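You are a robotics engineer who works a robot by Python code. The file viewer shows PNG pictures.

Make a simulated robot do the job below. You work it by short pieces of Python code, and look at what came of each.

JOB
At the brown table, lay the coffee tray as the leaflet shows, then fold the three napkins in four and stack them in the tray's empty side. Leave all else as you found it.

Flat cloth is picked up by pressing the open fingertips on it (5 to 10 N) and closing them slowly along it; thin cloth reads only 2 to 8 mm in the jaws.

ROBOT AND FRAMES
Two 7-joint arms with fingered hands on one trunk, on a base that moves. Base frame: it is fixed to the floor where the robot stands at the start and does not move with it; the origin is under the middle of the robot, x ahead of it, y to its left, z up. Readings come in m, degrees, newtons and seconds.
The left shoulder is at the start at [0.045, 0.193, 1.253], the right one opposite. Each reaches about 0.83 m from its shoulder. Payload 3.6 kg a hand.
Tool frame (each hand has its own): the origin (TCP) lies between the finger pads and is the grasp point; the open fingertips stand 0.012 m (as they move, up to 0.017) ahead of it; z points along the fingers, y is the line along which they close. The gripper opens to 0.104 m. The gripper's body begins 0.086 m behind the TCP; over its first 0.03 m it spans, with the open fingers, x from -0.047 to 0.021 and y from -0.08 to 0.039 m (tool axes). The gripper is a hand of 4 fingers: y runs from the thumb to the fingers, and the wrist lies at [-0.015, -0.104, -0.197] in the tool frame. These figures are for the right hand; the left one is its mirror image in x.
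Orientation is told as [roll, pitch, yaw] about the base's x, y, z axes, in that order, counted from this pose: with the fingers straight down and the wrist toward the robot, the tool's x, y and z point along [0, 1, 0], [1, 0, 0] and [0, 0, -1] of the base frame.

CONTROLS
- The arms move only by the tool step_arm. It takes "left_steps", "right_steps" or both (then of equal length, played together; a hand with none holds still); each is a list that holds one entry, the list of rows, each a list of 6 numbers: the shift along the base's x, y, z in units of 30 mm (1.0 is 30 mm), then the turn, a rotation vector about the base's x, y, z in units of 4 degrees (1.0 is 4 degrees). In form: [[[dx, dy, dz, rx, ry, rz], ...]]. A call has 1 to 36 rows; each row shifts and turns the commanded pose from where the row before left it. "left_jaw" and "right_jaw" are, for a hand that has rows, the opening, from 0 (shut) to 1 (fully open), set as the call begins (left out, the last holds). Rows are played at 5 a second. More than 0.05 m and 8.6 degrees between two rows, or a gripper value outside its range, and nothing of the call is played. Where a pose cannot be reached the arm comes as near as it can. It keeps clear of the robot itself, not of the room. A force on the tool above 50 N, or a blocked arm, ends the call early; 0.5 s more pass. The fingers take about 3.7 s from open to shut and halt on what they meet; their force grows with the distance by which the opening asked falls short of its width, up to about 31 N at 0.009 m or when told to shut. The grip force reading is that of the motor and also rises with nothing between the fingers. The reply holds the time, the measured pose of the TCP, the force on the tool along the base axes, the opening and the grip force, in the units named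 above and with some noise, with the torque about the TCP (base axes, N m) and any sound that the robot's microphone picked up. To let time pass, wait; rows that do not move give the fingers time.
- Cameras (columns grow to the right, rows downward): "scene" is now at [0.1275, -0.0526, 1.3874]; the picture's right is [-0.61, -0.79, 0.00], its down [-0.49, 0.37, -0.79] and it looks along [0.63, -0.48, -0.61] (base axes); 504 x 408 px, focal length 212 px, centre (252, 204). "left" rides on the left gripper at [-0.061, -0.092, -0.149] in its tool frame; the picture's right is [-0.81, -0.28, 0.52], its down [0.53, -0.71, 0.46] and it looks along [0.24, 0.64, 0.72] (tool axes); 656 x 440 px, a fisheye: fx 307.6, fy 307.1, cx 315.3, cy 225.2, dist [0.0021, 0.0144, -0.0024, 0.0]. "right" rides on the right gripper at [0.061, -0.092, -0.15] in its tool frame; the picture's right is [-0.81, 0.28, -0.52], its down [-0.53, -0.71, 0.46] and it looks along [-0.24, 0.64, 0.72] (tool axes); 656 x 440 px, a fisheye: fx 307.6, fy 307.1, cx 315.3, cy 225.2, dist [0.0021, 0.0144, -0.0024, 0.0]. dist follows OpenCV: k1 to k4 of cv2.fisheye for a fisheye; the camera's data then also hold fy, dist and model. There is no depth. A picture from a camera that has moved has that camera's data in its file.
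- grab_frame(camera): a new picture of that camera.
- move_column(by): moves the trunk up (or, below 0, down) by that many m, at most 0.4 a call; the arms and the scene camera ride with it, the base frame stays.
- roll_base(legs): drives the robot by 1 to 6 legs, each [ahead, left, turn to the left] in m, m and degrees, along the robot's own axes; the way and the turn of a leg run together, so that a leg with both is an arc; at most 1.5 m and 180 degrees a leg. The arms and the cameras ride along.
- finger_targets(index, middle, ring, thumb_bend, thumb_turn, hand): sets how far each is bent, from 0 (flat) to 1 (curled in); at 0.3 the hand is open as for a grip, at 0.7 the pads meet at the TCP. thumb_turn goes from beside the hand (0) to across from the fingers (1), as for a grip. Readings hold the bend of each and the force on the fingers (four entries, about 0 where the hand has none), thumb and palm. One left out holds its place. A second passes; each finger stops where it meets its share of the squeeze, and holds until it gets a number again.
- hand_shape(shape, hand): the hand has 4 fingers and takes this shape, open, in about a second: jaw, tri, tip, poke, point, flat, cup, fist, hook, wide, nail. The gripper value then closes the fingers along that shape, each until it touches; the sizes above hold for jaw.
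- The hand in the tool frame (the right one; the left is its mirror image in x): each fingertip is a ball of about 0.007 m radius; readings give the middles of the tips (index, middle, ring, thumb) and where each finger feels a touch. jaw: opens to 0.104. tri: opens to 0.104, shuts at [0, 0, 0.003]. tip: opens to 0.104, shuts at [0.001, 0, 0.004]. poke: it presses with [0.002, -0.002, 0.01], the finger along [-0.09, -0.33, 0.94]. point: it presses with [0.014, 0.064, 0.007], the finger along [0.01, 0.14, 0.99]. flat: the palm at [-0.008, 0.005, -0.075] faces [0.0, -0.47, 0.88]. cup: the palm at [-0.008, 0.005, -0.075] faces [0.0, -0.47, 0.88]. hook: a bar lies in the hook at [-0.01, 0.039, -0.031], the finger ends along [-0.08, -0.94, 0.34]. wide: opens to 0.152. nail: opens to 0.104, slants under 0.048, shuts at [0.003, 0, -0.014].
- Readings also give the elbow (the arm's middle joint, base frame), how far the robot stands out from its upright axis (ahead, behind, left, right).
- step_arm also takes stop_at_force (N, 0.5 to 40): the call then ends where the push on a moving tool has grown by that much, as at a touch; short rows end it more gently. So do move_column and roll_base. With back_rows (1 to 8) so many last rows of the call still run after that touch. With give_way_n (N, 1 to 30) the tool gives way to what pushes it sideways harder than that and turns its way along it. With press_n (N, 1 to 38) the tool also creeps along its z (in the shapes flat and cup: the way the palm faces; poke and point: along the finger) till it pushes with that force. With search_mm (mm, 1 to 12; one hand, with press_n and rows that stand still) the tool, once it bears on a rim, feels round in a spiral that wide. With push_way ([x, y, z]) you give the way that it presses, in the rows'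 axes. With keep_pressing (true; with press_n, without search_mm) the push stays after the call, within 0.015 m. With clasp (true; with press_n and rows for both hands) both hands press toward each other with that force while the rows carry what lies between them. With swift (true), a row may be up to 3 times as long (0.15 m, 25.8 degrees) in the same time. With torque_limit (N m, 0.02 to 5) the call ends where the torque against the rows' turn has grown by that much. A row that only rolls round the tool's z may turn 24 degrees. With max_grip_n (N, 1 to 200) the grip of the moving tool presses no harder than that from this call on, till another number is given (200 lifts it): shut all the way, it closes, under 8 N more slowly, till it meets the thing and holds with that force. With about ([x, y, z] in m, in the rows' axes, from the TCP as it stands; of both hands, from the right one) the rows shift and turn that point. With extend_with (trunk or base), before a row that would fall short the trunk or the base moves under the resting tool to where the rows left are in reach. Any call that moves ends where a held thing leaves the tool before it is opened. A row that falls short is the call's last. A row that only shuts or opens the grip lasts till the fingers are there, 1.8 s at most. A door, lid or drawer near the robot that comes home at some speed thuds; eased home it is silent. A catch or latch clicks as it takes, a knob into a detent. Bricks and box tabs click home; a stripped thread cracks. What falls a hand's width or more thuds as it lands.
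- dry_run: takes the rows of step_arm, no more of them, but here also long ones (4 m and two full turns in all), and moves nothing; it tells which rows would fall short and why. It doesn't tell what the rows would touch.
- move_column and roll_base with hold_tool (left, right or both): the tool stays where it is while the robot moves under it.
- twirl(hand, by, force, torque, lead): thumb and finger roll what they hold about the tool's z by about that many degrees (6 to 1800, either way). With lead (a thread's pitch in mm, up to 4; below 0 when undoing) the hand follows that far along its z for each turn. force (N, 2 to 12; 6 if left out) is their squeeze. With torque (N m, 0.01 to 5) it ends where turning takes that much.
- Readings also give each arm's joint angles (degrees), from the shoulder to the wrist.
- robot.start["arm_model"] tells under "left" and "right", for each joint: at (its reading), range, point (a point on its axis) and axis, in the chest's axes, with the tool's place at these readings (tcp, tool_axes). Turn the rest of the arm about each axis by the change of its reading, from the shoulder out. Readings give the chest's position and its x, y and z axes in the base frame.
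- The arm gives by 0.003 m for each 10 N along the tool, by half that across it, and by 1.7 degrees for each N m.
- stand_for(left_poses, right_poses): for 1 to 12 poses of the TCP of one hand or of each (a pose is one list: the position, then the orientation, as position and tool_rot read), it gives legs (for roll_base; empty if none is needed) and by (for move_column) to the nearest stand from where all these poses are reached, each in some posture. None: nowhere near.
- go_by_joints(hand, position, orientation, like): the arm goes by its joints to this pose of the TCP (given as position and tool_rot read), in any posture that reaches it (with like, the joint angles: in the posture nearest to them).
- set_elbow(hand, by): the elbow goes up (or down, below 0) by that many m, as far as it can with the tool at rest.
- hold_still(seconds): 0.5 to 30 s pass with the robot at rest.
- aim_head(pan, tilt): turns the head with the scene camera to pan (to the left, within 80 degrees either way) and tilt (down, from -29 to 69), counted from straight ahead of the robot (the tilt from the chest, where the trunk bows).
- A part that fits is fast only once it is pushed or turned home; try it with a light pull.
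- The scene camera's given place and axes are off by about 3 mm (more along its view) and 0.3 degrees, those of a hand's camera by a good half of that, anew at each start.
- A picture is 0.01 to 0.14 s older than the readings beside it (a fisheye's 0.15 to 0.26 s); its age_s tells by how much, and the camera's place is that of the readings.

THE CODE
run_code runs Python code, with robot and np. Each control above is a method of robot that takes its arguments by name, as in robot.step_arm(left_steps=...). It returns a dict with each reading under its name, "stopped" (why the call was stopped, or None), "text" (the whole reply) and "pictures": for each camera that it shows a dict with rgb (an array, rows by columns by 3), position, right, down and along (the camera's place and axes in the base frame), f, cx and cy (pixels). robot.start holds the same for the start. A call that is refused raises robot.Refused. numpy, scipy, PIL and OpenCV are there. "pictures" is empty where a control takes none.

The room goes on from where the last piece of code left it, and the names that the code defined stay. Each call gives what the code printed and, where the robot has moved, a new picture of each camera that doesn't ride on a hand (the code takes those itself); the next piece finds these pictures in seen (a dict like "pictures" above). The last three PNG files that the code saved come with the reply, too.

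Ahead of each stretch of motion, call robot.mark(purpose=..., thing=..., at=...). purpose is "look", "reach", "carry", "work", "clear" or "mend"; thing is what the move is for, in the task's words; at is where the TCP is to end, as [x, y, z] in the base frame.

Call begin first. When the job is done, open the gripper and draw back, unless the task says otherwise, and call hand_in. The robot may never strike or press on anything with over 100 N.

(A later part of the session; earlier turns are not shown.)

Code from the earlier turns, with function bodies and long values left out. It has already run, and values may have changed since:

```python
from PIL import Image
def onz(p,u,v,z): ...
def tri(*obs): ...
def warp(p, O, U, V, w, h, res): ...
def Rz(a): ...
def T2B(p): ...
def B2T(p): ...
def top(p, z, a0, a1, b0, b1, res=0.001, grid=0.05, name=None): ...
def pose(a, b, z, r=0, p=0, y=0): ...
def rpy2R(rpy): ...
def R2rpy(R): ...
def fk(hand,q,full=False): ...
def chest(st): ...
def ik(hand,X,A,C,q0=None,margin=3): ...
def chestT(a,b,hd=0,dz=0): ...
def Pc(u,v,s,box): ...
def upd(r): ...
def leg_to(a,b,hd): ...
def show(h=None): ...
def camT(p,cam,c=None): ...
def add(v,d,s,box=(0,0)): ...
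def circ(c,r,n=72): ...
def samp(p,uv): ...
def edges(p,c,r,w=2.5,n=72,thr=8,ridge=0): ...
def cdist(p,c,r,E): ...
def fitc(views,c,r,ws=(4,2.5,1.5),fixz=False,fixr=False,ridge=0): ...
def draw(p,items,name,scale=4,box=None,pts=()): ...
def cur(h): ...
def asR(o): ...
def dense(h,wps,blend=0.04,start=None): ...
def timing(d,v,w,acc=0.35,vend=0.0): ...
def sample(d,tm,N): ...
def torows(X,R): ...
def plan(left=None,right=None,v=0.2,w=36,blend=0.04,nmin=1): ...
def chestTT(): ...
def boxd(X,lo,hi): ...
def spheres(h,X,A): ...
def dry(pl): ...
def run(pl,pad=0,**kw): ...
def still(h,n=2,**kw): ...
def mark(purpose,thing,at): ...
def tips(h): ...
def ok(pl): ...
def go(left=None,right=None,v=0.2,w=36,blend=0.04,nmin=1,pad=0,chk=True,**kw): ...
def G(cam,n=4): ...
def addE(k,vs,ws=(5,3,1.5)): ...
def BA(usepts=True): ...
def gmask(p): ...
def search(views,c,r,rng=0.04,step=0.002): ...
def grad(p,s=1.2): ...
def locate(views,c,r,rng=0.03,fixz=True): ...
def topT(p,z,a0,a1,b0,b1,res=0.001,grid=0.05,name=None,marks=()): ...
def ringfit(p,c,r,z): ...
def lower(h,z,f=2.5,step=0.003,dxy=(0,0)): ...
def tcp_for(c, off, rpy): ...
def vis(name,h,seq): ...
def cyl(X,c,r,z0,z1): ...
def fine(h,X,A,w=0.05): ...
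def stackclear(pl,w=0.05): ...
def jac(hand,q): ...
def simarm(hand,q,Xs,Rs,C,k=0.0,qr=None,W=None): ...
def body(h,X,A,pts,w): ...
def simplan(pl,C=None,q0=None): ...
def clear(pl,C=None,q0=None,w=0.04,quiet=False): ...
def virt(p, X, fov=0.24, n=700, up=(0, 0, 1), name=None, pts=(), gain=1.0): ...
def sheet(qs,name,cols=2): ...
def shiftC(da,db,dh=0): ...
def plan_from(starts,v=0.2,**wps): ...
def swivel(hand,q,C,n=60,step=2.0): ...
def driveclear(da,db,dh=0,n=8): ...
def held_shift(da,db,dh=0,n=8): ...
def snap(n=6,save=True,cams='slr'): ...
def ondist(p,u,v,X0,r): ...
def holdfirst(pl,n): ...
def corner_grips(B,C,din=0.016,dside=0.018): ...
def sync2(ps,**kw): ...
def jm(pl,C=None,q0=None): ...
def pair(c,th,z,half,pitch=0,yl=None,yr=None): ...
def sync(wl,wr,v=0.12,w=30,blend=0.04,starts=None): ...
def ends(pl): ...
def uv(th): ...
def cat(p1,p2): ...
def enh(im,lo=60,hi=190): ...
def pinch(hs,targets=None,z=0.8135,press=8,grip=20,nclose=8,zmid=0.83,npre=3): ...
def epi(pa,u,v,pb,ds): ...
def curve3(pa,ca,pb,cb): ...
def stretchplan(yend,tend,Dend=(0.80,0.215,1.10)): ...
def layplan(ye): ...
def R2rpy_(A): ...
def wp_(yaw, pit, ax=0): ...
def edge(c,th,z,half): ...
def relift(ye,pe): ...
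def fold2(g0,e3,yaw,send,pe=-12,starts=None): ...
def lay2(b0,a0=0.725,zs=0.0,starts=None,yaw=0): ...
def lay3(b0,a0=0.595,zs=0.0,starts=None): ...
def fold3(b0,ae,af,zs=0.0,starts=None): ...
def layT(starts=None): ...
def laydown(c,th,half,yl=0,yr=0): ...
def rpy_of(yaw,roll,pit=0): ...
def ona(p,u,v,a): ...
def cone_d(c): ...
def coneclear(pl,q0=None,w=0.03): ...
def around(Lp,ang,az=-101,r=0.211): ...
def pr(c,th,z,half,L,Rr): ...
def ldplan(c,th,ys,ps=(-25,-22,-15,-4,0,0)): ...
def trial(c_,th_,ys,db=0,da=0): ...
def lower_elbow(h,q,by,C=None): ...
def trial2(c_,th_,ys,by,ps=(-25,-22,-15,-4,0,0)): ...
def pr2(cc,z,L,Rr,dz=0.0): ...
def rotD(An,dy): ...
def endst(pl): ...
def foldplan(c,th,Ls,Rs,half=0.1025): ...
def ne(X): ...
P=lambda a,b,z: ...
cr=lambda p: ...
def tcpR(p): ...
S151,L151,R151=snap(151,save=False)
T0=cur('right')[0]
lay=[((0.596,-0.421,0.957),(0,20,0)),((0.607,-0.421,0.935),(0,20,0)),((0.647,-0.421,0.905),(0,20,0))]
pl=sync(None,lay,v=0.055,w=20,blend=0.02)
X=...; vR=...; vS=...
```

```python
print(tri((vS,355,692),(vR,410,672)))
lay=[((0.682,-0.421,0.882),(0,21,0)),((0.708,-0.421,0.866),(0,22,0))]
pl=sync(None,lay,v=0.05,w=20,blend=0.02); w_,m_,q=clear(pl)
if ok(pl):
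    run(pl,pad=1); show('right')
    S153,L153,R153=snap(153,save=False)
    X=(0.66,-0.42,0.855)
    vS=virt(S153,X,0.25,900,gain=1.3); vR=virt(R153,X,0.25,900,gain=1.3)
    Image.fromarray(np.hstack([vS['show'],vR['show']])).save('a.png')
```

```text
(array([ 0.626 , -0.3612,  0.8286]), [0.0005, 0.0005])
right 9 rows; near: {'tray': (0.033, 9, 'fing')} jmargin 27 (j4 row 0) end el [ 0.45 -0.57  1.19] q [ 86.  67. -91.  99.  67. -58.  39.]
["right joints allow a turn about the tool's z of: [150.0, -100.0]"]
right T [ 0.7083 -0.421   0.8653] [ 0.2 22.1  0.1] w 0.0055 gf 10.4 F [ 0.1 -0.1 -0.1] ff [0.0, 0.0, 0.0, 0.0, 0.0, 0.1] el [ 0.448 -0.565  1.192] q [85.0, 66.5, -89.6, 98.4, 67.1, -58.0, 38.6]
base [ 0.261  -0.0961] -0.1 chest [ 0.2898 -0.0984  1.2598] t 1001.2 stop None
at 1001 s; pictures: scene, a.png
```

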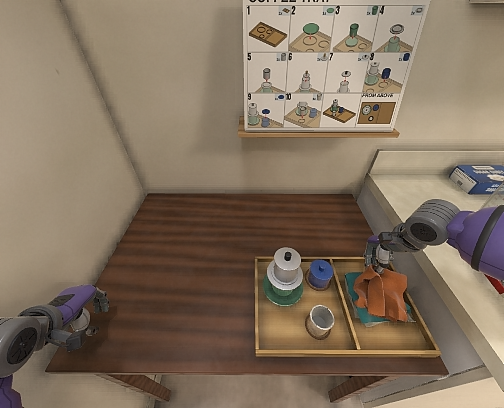

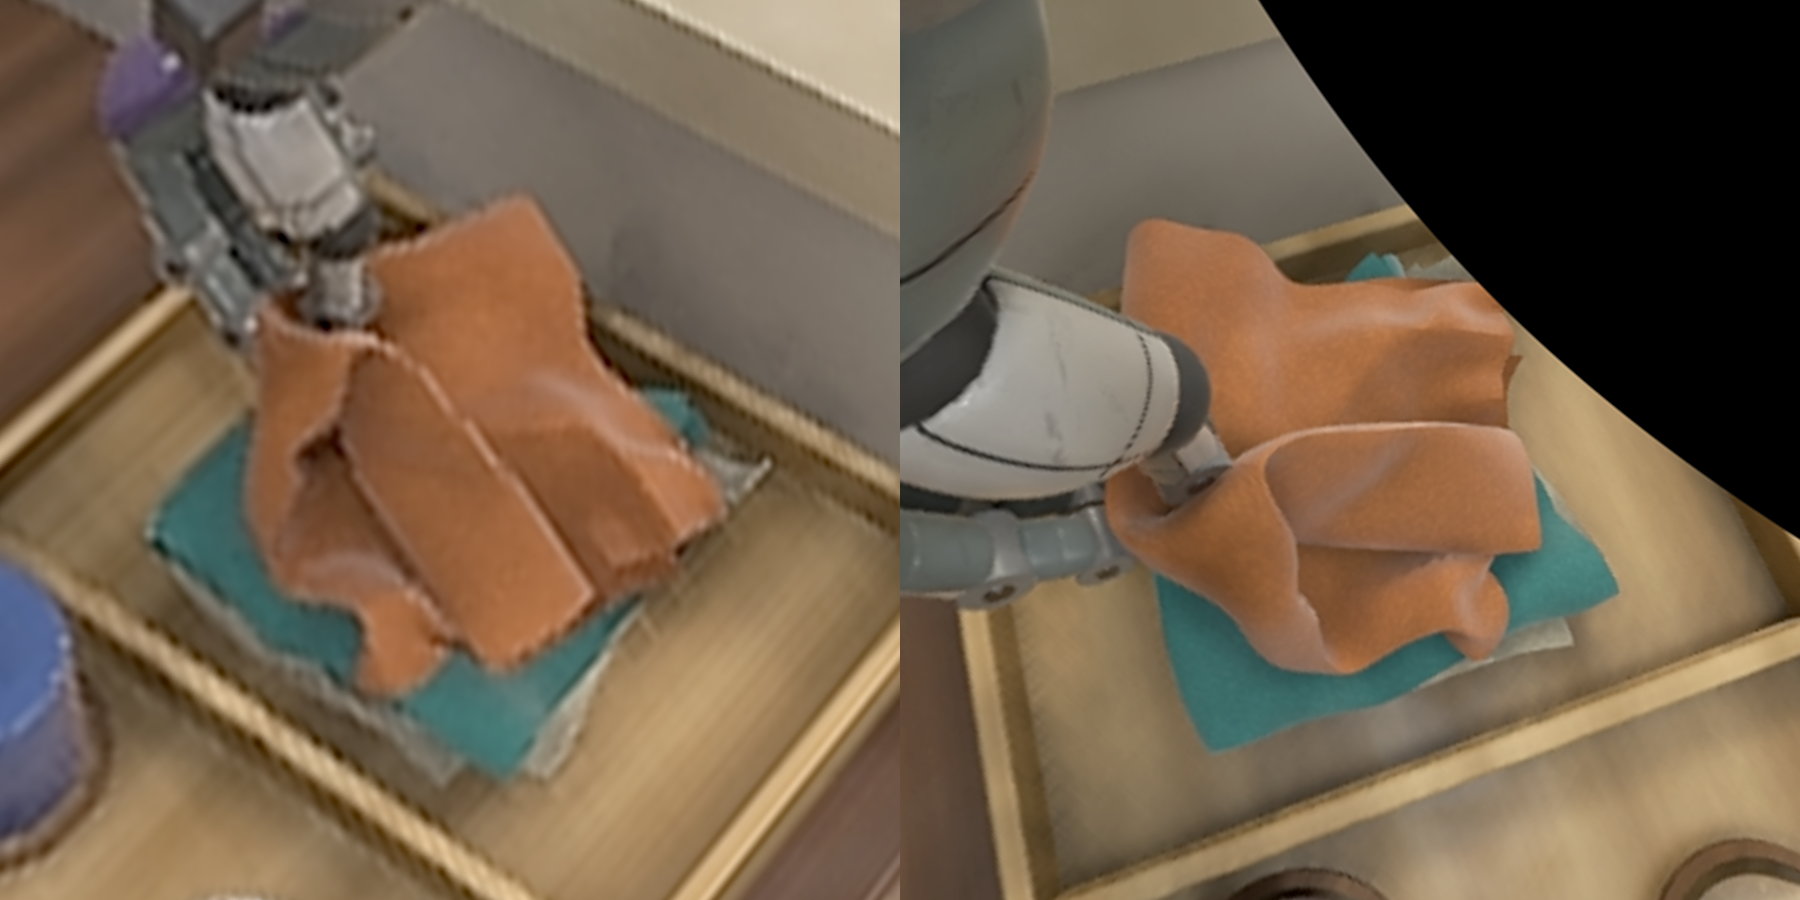

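```python
for nm,a,b in [('teal FL',(148,537),(313,750)),('teal NL',(512,778),(718,592)),('orange low corner',(385,692),(580,655)),('wall top near',(590,590),(612,428)),('wall bottom near',(500,668),(640,548)),('ridge L',(375,342),(365,455)),('ridge R',(525,197),(255,220))]:
    X,r_=tri((vS,*a),(vR,*b)); print(nm,X.round(3),r_)
mark('clear','orange napkin on the stack',(0.72,-0.421,0.875))
still('right',6,right_jaw=0.36); show('right')
S154,L154,R154=snap(154,save=False)
X=(0.66,-0.42,0.855)
vS=virt(S154,X,0.25,900,gain=1.3); vR=virt(R154,X,0.25,900,gain=1.3)
Image.fromarray(np.hstack([vS['show'],vR['show']])).save('a.png')
print(tips('right').round(3))
```

```text
teal FL [ 0.721 -0.358  0.829] [0.0006, 0.0006]
teal NL [ 0.594 -0.362  0.824] [0.0009, 0.0009]
orange low corner [ 0.639 -0.36   0.824] [0.0032, 0.0032]
wall top near [ 0.608 -0.417  0.837] [0.0001, 0.0001]
wall bottom near [ 0.614 -0.381  0.835] [0.0015, 0.0015]
ridge L [ 0.682 -0.414  0.89 ] [0.0007, 0.0007]
ridge R [ 0.692 -0.496  0.874] [0.0003, 0.0003]
['left_mean force: [0.11, -0.23, -0.33]', 'right_mean force: [0.15, -0.07, 0.11]', "right joints allow a turn about the tool's z of: [150.0, -100.0]"] None
right T [ 0.7081 -0.4211  0.8654] [ 0.2 22.   0.1] w 0.0371 gf 0.0 F [0.2 0.1 0.1] ff [0.0, 0.0, 0.0, 0.0, 0.0, 0.0] el [ 0.447 -0.565  1.192] q [85.0, 66.6, -89.7, 98.6, 66.9, -57.9, 38.8]
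base [ 0.261  -0.0961] -0.1 chest [ 0.2897 -0.0985  1.2598] t 1003.5 stop None
[[ 0.73  -0.413  0.852]
 [ 0.73  -0.429  0.851]
 [ 0.723 -0.446  0.92 ]
 [ 0.683 -0.421  0.873]]
at 1003 s; pictures: scene, a.png
```

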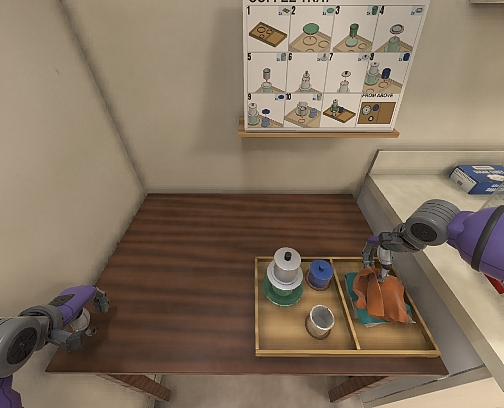

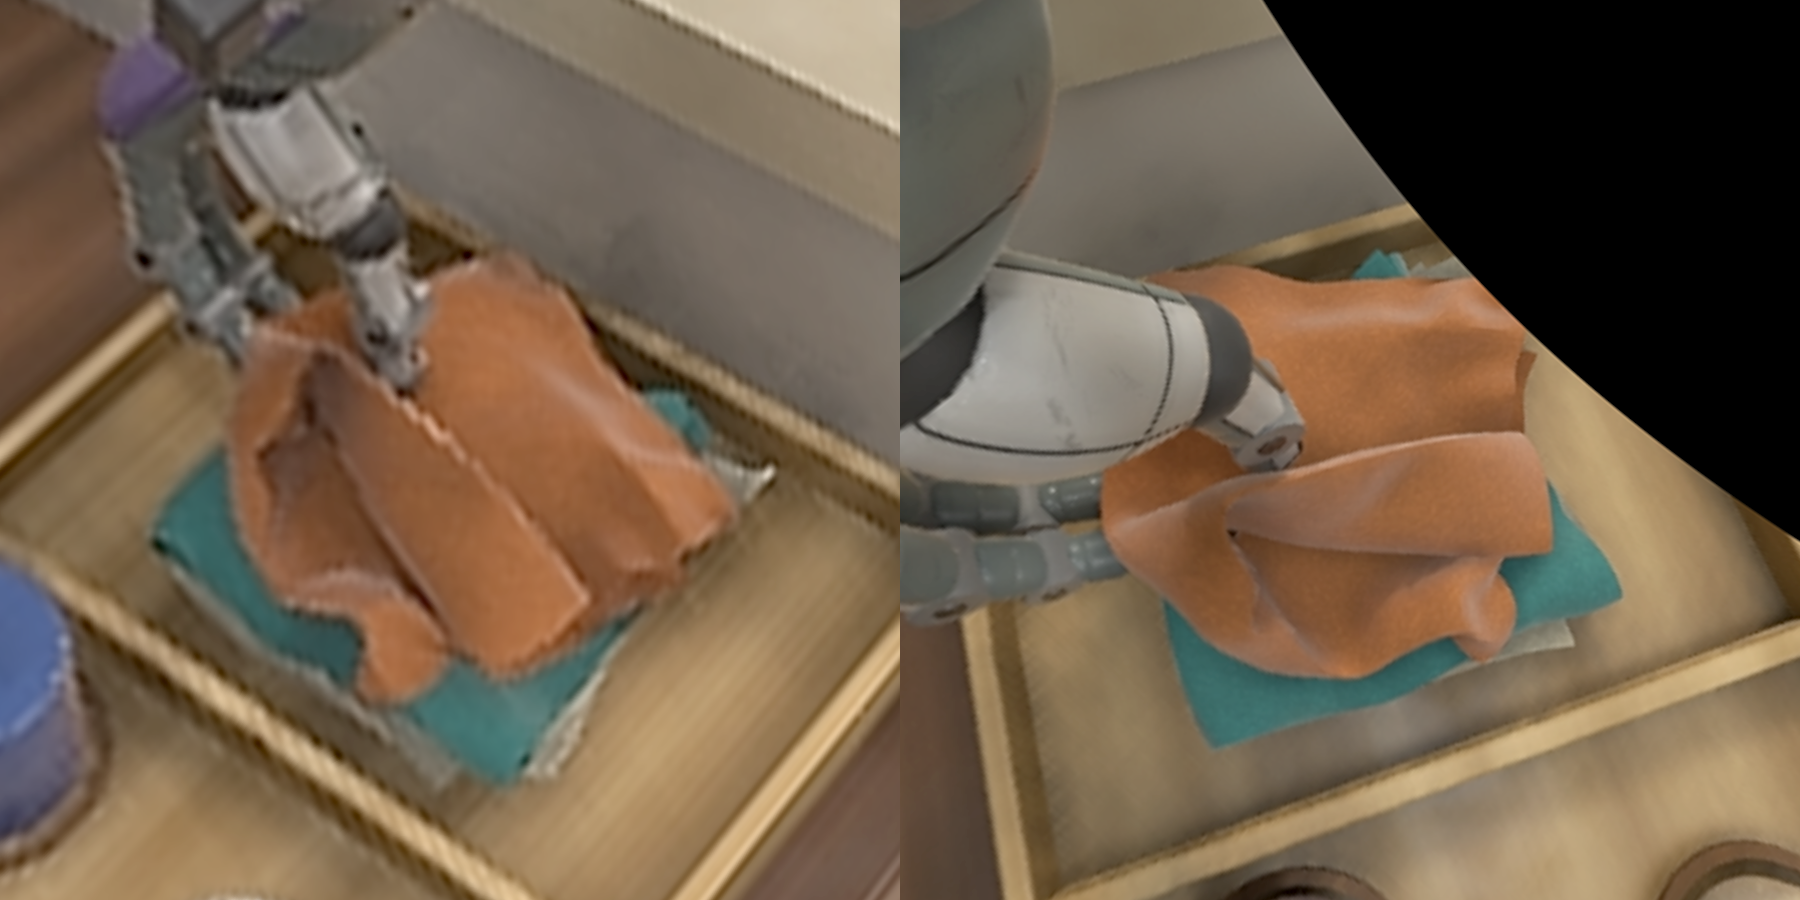

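```python
print('edge'); H=curve3(vS,[(325,340),(370,372),(420,412),(470,455),(530,525),(585,600)],vR,[(230,530),(330,490),(420,460),(520,437),(600,432),(628,440)])
print('base'); H2=curve3(vS,[(310,400),(360,490),(420,590),(490,675)],vR,[(332,533),(450,548),(560,556),(650,553)])
print('lower half left edge'); H3=curve3(vS,[(232,430),(240,520),(285,603),(350,618),(375,698)],vR,[(203,520),(250,600),(340,660),(450,677),(545,637),(585,660)])
print('right edge'); H4=curve3(vS,[(565,285),(610,365),(680,440),(735,515)],vR,[(250,275),(330,266),(420,282),(570,280),(625,330)])
print(tri((vS,680,578),(vR,635,352)))
```

```text
edge
(325, 340) [320. 494.] [ 0.6944 -0.4089  0.887 ] [0.0, 0.0]
(370, 372) [380. 473.] [ 0.6802 -0.4108  0.8824] [0.0, 0.0]
(420, 412) [441. 455.] [ 0.6646 -0.4128  0.8753] [0.0, 0.0]
(470, 455) [502. 441.] [ 0.6479 -0.4136  0.8689] [0.0, 0.0]
(530, 525) [554. 435.] [ 0.6294 -0.4167  0.8493] [0.0, 0.0]
(585, 600) [574. 434.] [ 0.6146 -0.4245  0.8175] [0.0, 0.0]
base
(310, 400) [332. 533.] [ 0.6968 -0.4048  0.8638] [0.0007, 0.0007]
(360, 490) [417. 544.] [ 0.6764 -0.4001  0.8436] [0.0, 0.0]
(420, 590) [531. 554.] [ 0.6456 -0.3885  0.8354] [0.0, 0.0]
(490, 675) [650. 553.] [ 0.6128 -0.3777  0.8371] [0.0001, 0.0001]
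lower half left edge
(232, 430) [250. 600.] [ 0.7284 -0.4029  0.8271] [0.0, 0.0]
(240, 520) [376. 666.] [ 0.6967 -0.3722  0.842 ] [0.0, 0.0]
(285, 603) [226. 559.] [ 0.7917 -0.4806  0.5905] [0.0001, 0.0001]
(350, 618) [545. 637.] [ 0.6511 -0.3651  0.8436] [0.0002, 0.0002]
(375, 698) [545. 637.] [ 0.6453 -0.3664  0.8071] [0.0008, 0.0008]
right edge
(565, 285) [282. 271.] [ 0.6931 -0.5202  0.813 ] [0.0, 0.0]
(610, 365) [419. 282.] [ 0.6499 -0.4827  0.8407] [0.0, 0.0]
(680, 440) [526. 281.] [ 0.617  -0.4714  0.8423] [0.0, 0.0]
(735, 515) [583. 292.] [ 0.5951 -0.4697  0.8267] [0.0001, 0.0001]
(array([ 0.5915, -0.4378,  0.8357]), [0.0014, 0.0014])
at 1003 s; pictures: none, as the robot has not moved
```

```python
p1=sync(None,[((0.697,-0.428,0.862),(0,6,0))],v=0.02,w=16)
w1,_,q=clear(p1,w=0.068)
p2=sync(None,[((0.695,-0.39,0.859),(0,4,0)),((0.695,-0.356,0.853),(0,4,0))],v=0.035,blend=0.02,starts=endst(p1)); w2,_,q=clear(p2,q0=q,w=0.068)
if min(w1,w2)>0.008:
    mark('work','orange napkin, smooth the flap open',(0.695,-0.356,0.853))
    run(p1,right_jaw=0.65)
    p2=sync(None,[((0.695,-0.39,0.859),(0,4,0)),((0.695,-0.356,0.853),(0,4,0))],v=0.035,blend=0.02)
    run(p2,stop_at_force=4); show('right')
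    S155,L155,R155=snap(155,save=False)
    X=(0.66,-0.41,0.85)
    vS=virt(S155,X,0.25,900,gain=1.3); vR=virt(R155,X,0.25,900,gain=1.3)
    Image.fromarray(np.hstack([vS['show'],vR['show']])).save('a.png')
```

```text
right 7 rows; near: {'tray': (0.022, 0, 'fing')} jmargin 33 (j4 row 7) end el [ 0.4  -0.59  1.2 ] q [ 78.  76. -90. 111.  42. -44.  57.]
right 12 rows; near: {'set': (0.027, 12, 'fing'), 'tray': (0.013, 12, 'fing')} jmargin 27 (j4 row 12) end el [ 0.43 -0.57  1.17] q [ 75.  68. -90. 117.  30. -53.  71.]
["right joints allow a turn about the tool's z of: [140.0, -20.0]"]
["right joints allow a turn about the tool's z of: [120.0, -30.0]"]
right T [ 0.6947 -0.3569  0.8529] [-0.1  4.1  0. ] w 0.0667 gf 0.1 F [ 0.3 -0.1  0. ] ff [0.0, 0.0, 0.0, 0.0, 0.0, 0.0] el [ 0.429 -0.57   1.175] q [75.2, 68.1, -89.9, 116.8, 30.0, -52.8, 70.8]
base [ 0.261  -0.0961] -0.1 chest [ 0.2893 -0.0985  1.2606] t 1008.7 stop None
at 1009 s; pictures: scene, a.png
```

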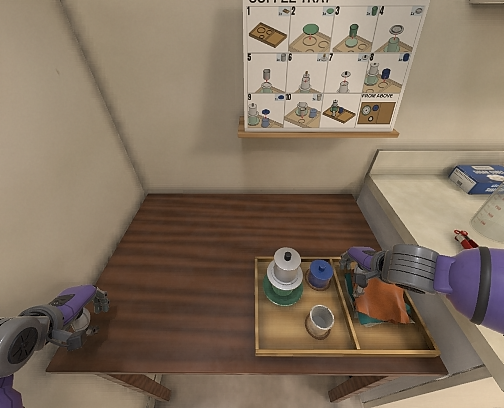

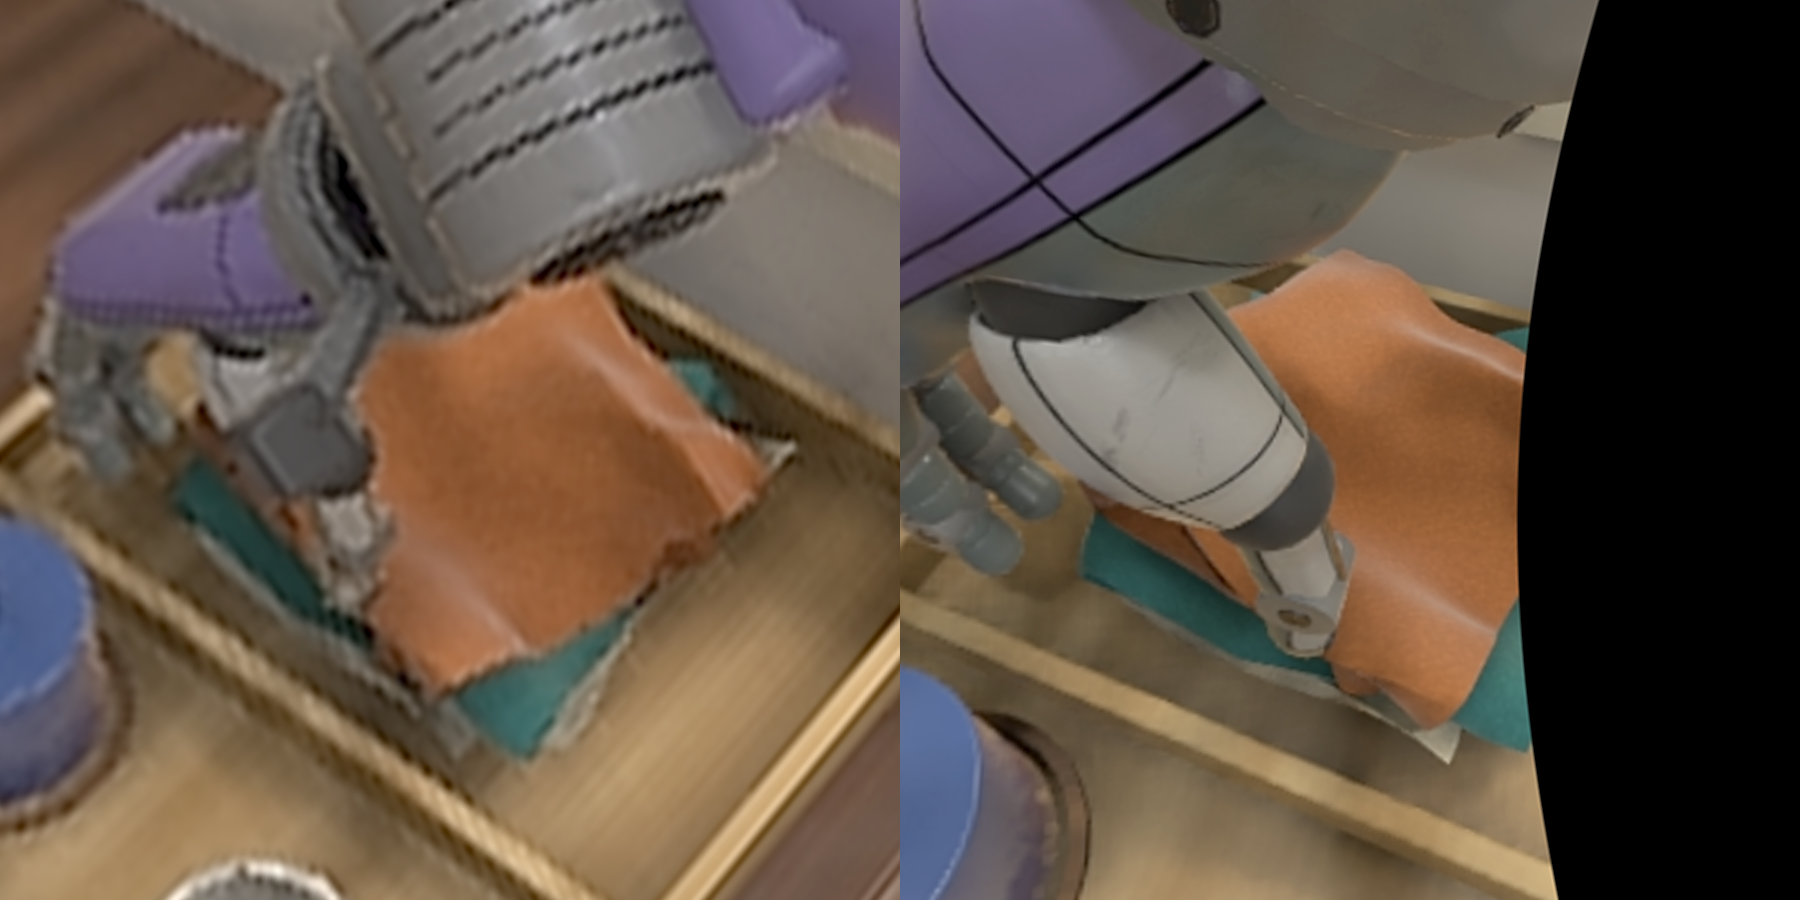

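```python
pl=sync(None,[((0.697,-0.355,0.885),None),((0.715,-0.39,0.95),(0,14,0))],v=0.08,w=20,blend=0.03); w_,m_,q=clear(pl,w=0.068)
mark('clear','orange napkin on the stack',(0.715,-0.39,0.95))
run(pl,pad=2); show('right')
S156,L156,R156=snap(156,save=False)
X=(0.66,-0.415,0.84)
vS=virt(S156,X,0.22,900,gain=1.3); vR=virt(R156,X,0.22,900,gain=1.3)
Image.fromarray(np.hstack([vS['show'],vR['show']])).save('a.png')
```

```text
right 9 rows; near: {'set': (0.027, 0, 'fing'), 'tray': (0.013, 0, 'fing')} jmargin 24 (j4 row 3) end el [ 0.43 -0.58  1.22] q [ 90.  71. -85. 113.  63. -65.  48.]
['left_mean force: [0.26, -0.22, -0.15]', 'right_mean force: [0.09, -0.11, -0.06]', "right joints allow a turn about the tool's z of: [150.0, -190.0]"]
right T [ 0.7151 -0.3901  0.9502] [ 0.1 13.6  0.1] w 0.0667 gf 0.0 F [0.2 0.1 0.1] ff [0.0, 0.0, 0.0, 0.0, 0.0, 0.0] el [ 0.431 -0.576  1.213] q [88.6, 71.1, -82.5, 113.2, 62.1, -65.0, 47.5]
base [ 0.261  -0.0961] -0.1 chest [ 0.2893 -0.0984  1.2606] t 1011.0 stop None
at 1011 s; pictures: scene, a.png
```

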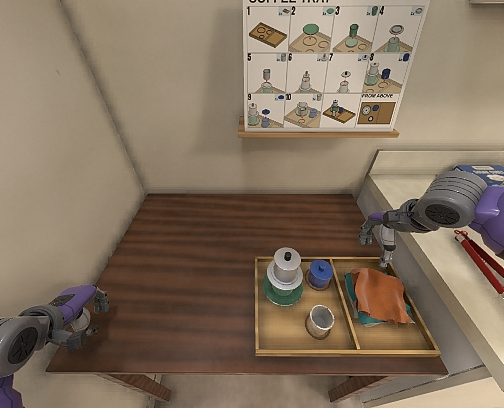

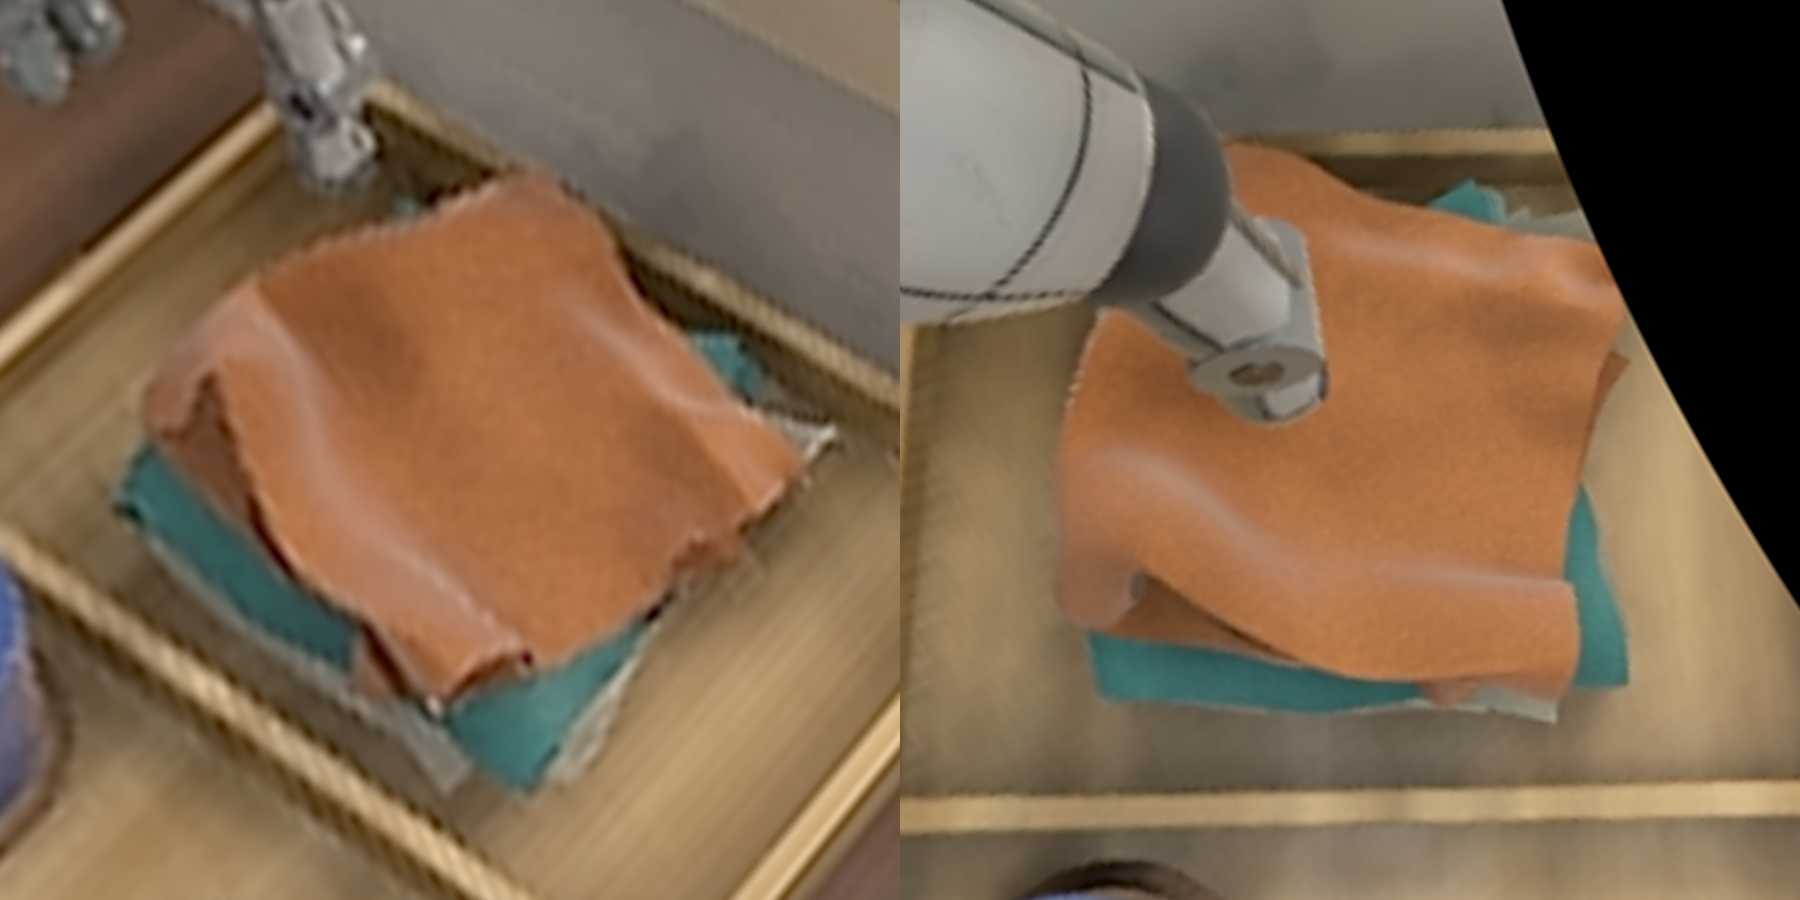

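```python
for nm,a,b in [('top near-left',(432,712),(665,690)),('ridge near',(520,650),(668,582)),('bottom near-left',(372,695),(540,703)),('tip',(738,555),(730,357)),('near-right',(808,462),(712,262)),('far-right',(535,175),(345,143)),('far-left',(145,410),(175,622)),('loop top edge',(215,372),(240,572)),('teal FL',(115,500),(200,697)),('teal NL',(522,793),(728,684)),('teal R',(738,338),(572,182)),('beige L',(455,790),(655,720))]:
    X,r_=tri((vS,*a),(vR,*b)); print(nm,X.round(3),r_)
vR2=virt(R156,(0.61,-0.44,0.835),0.11,900,gain=1.4); vS2=virt(S156,(0.61,-0.44,0.835),0.11,900,gain=1.4)
Image.fromarray(np.hstack([vS2['show'],vR2['show']])).save('a.png')
vL=virt(L156,(0.66,-0.41,0.85),0.3,900,gain=1.4); Image.fromarray(vL['show']).save('b.png')
```

```text
top near-left [ 0.613 -0.354  0.844] [0.0021, 0.0021]
ridge near [ 0.61  -0.38   0.842] [0.001, 0.001]
bottom near-left [ 0.638 -0.357  0.821] [0.0013, 0.0013]
tip [ 0.589 -0.439  0.835] [0.0015, 0.0015]
near-right [ 0.591 -0.467  0.838] [0.0013, 0.0013]
far-right [ 0.684 -0.481  0.868] [0.0019, 0.0019]
far-left [ 0.723 -0.373  0.846] [0.0007, 0.0007]
loop top edge [ 0.705 -0.38   0.869] [0.0009, 0.0009]
teal FL [ 0.721 -0.358  0.828] [0.0004, 0.0004]
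teal NL [ 0.593 -0.359  0.822] [0.0003, 0.0003]
teal R [ 0.626 -0.489  0.838] [0.0001, 0.0001]
beige L [ 0.609 -0.352  0.814] [0.001, 0.001]
at 1011 s; pictures: a.png, b.png
```

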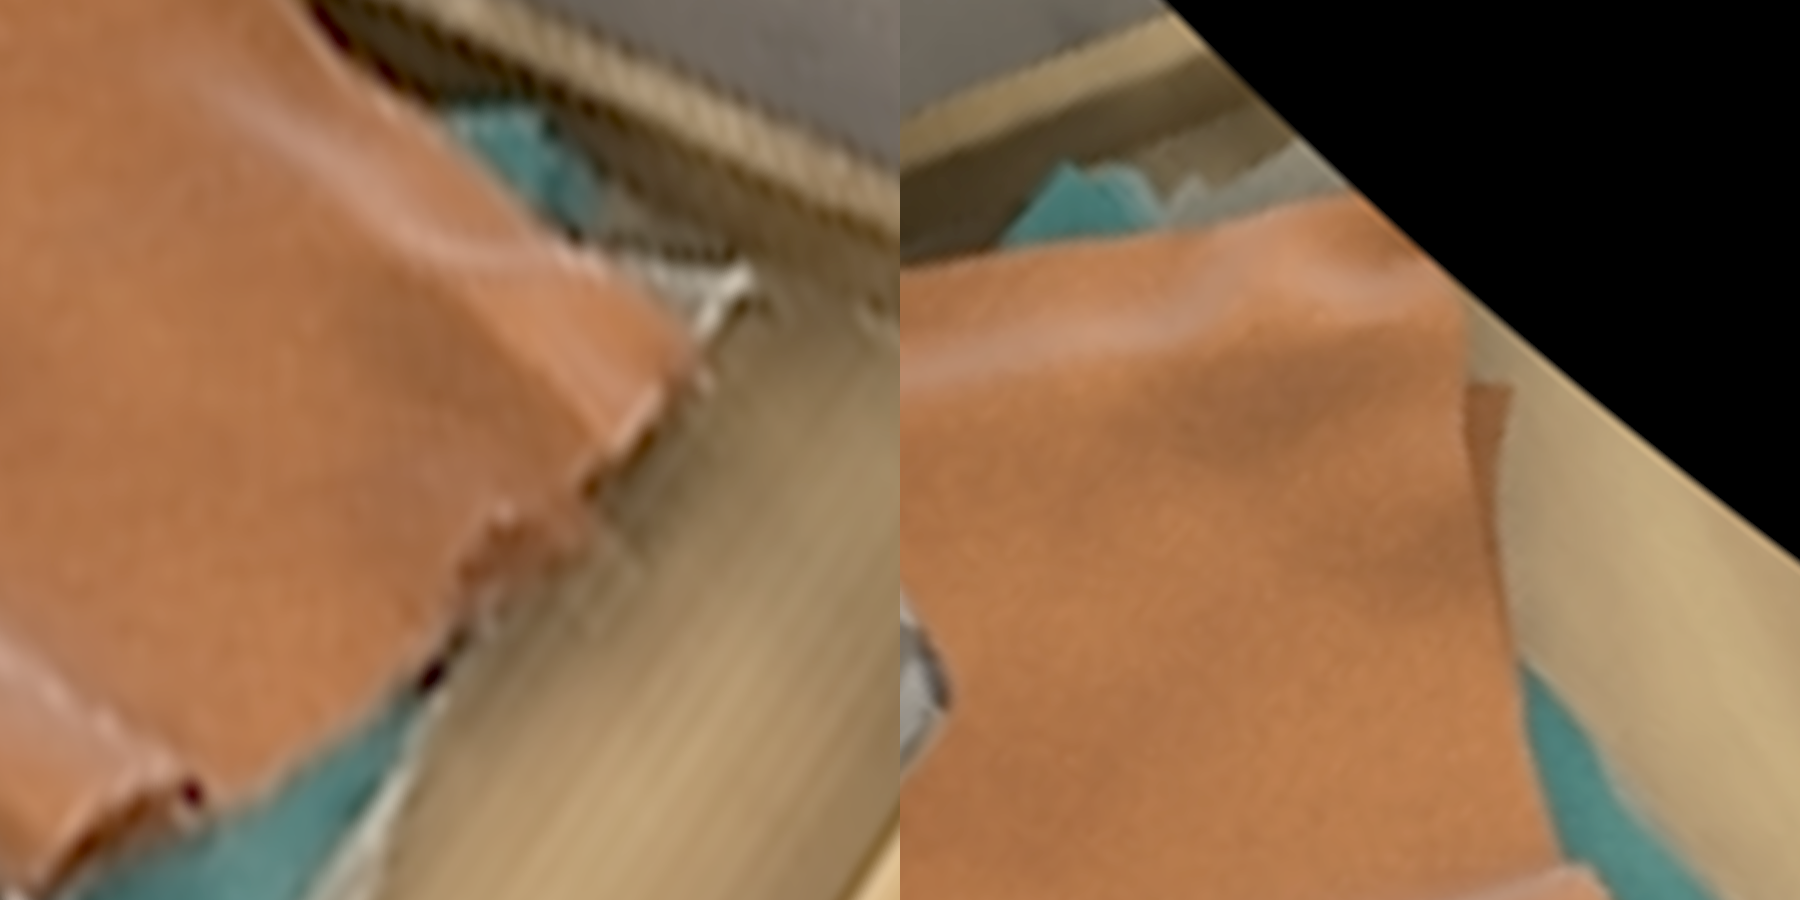

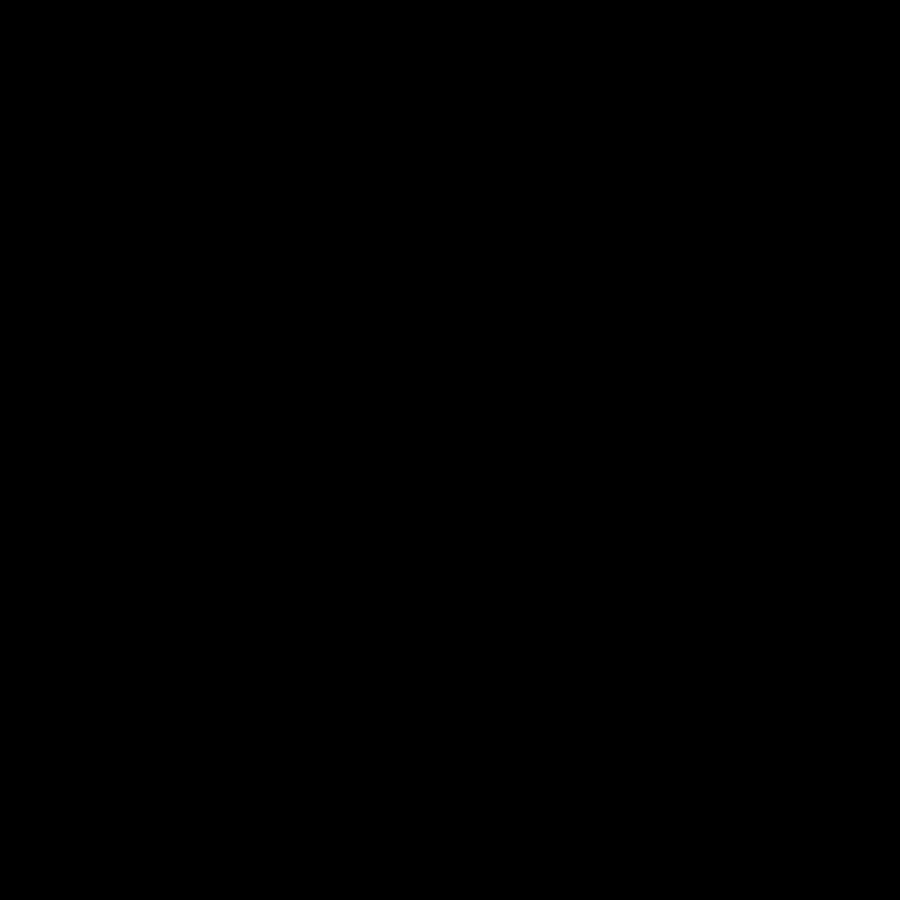

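```python
gp=(0.697,-0.425)
p1=sync(None,[((0.703,-0.415,0.925),(0,5,50)),((*gp,0.895),(0,0,71))],v=0.07,w=35,blend=0.02); w1,_,q=clear(p1,w=0.068)
p2=sync(None,[((*gp,0.835),None)],v=0.03,starts=endst(p1)); w2,_,q=clear(p2,q0=q,w=0.068)
if ok(p1) and w1>0.015:
    mark('reach','orange napkin, fold to press',(*gp,0.895))
    run(p1,pad=1); show('right')
    S157,L157,R157=snap(157,save=False)
    X=(0.66,-0.42,0.84)
    T=tips('right'); pts=[(*T[k][:2],0.866) for k in (0,1,3)]
    vS=virt(S157,X,0.22,900,gain=1.3,pts=pts); vR=virt(R157,X,0.22,900,gain=1.3,pts=pts)
    Image.fromarray(np.hstack([vS['show'],vR['show']])).save('a.png'); print(T.round(3))
```

```text
right 12 rows; near: {} jmargin 31 (j4 row 0) end el [ 0.41 -0.58  1.2 ] q [ 79.  73. -82.  90. 119. -52. -73.]
right 12 rows; near: {'tray': (0.024, 11, 'fing')} jmargin 42 (j5 row 12) end el [ 0.43 -0.57  1.17] q [ 73.  68. -83.  82. 122. -47. -81.]
["right joints allow a turn about the tool's z of: [30.0, -130.0]"]
right T [ 0.6973 -0.4243  0.8944] [ 0.1 -0.1 70.8] w 0.0667 gf 0.0 F [0.4 0.1 0. ] ff [0.0, 0.0, 0.1, 0.0, 0.0, 0.0] el [ 0.413 -0.581  1.198] q [78.0, 73.2, -81.1, 89.5, 119.1, -51.8, -72.8]
base [ 0.261  -0.0961] -0.1 chest [ 0.2893 -0.0985  1.2608] t 1013.9 stop None
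[[ 0.703 -0.384  0.891]
 [ 0.72  -0.389  0.891]
 [ 0.719 -0.439  0.951]
 [ 0.684 -0.464  0.891]]
at 1014 s; pictures: scene, a.png
```

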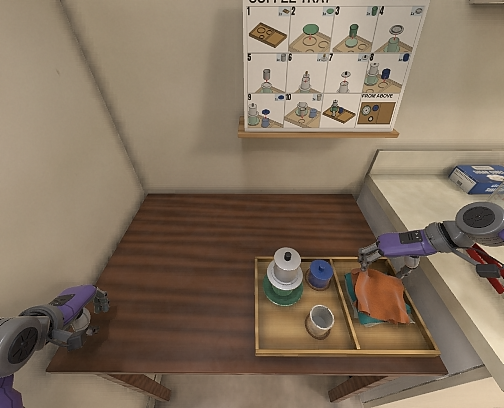

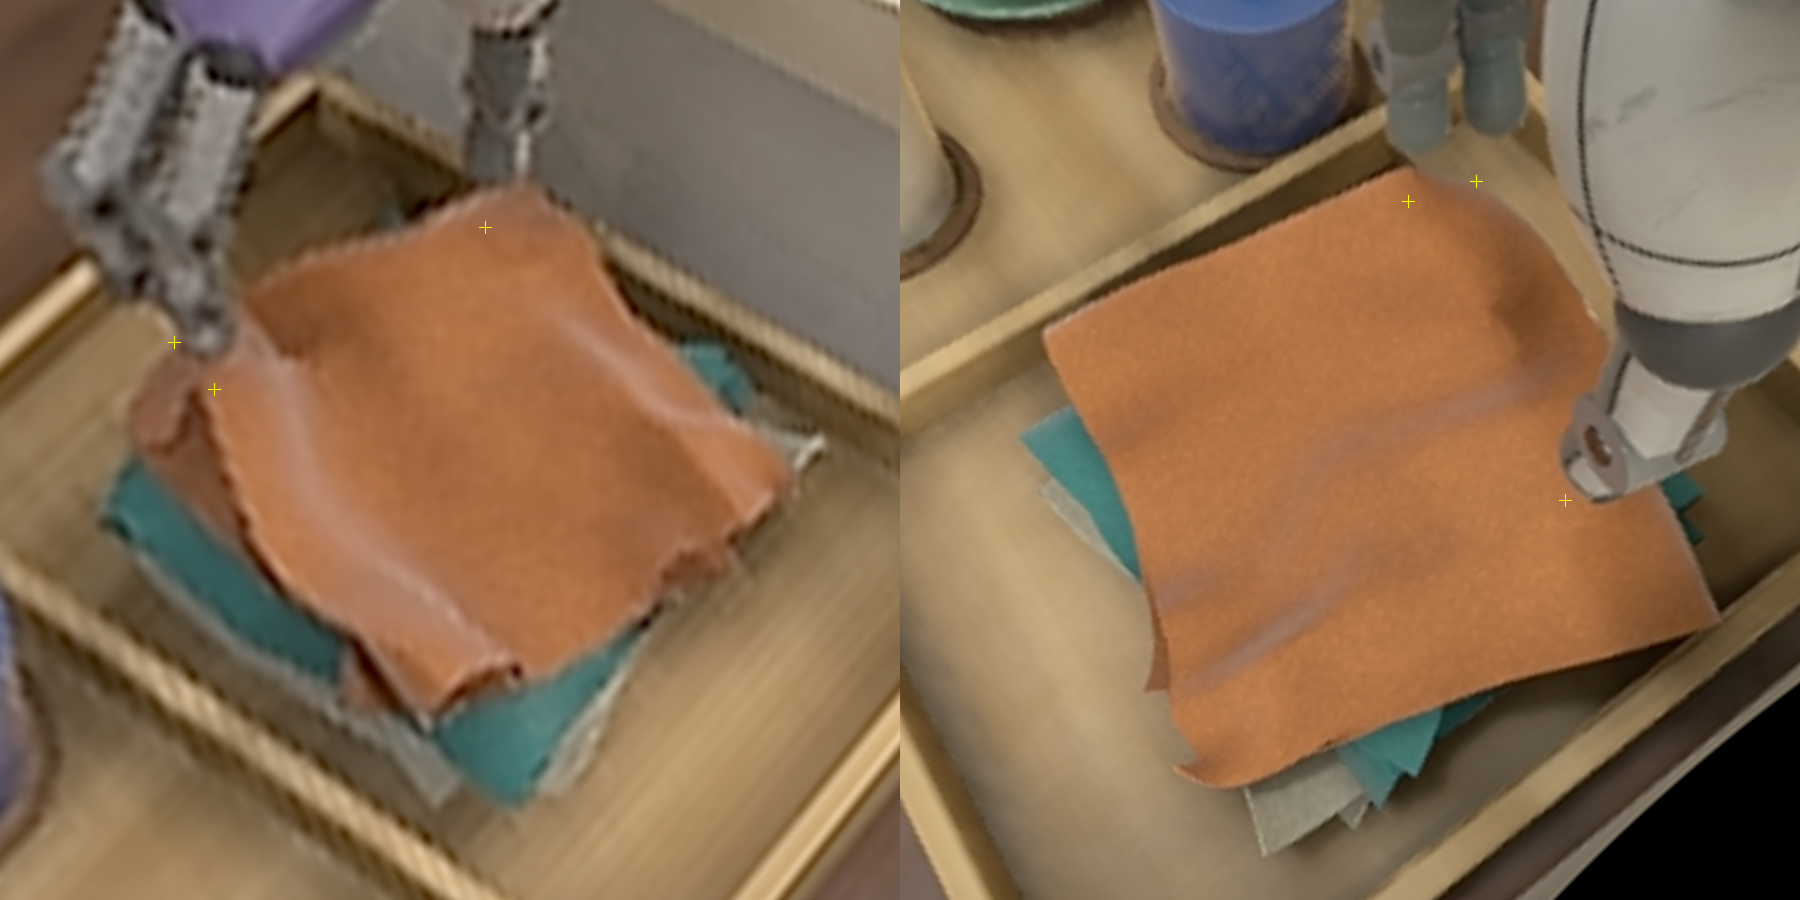

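```python
gp=(0.696,-0.427)
mark('work','orange napkin, press the fold',(*gp,0.835))
run(sync(None,[((*gp,0.862),None)],v=0.06))
r=run(sync(None,[((*gp,0.828),None)],v=0.025),stop_at_force=5); show('right')
S158,L158,R158=snap(158,save=False)
mark('clear','orange napkin on the stack',(*gp,0.90))
run(sync(None,[((*gp,0.90),None)],v=0.06),pad=3); show('right')
S159,L159,R159=snap(159,save=False)
X=(0.66,-0.42,0.84)
Image.fromarray(np.hstack([virt(S158,X,0.22,900,gain=1.3)['show'],virt(R158,X,0.22,900,gain=1.3)['show']])).save('a.png')
vS=virt(S159,X,0.22,900,gain=1.3); vR=virt(R159,X,0.22,900,gain=1.3)
Image.fromarray(np.hstack([vS['show'],vR['show']])).save('b.png')
```

```text
["right joints allow a turn about the tool's z of: [30.0, -130.0]"]
["right joints allow a turn about the tool's z of: [30.0, -120.0]"]
right T [ 0.6961 -0.4278  0.8294] [ 0.  -0.1 70.6] w 0.0673 gf 0.0 F [ 0.3 -0.4  2.9] ff [0.0, 0.0, 0.0, 0.1, 0.1, 0.0] el [ 0.428 -0.569  1.171] q [72.4, 67.8, -83.6, 80.9, 123.3, -46.7, -82.0]
base [ 0.261  -0.0961] -0.1 chest [ 0.2889 -0.0983  1.261 ] t 1017.5 stop None
['left_mean force: [0.29, -0.25, -0.15]', 'right_mean force: [0.1, -0.26, -0.19]', "right joints allow a turn about the tool's z of: [30.0, -130.0]"]
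right T [ 0.6956 -0.4275  0.8988] [ 0.1  0.  70.7] w 0.0661 gf 0.0 F [ 0.  -0.1 -0.3] ff [0.0, 0.0, 0.0, 0.0, 0.0, 0.1] el [ 0.41  -0.582  1.2  ] q [78.0, 73.9, -80.6, 89.9, 119.1, -52.3, -72.6]
base [ 0.261  -0.0961] -0.1 chest [ 0.2891 -0.0985  1.261 ] t 1020.0 stop None
at 1020 s; pictures: scene, a.png, b.png
```

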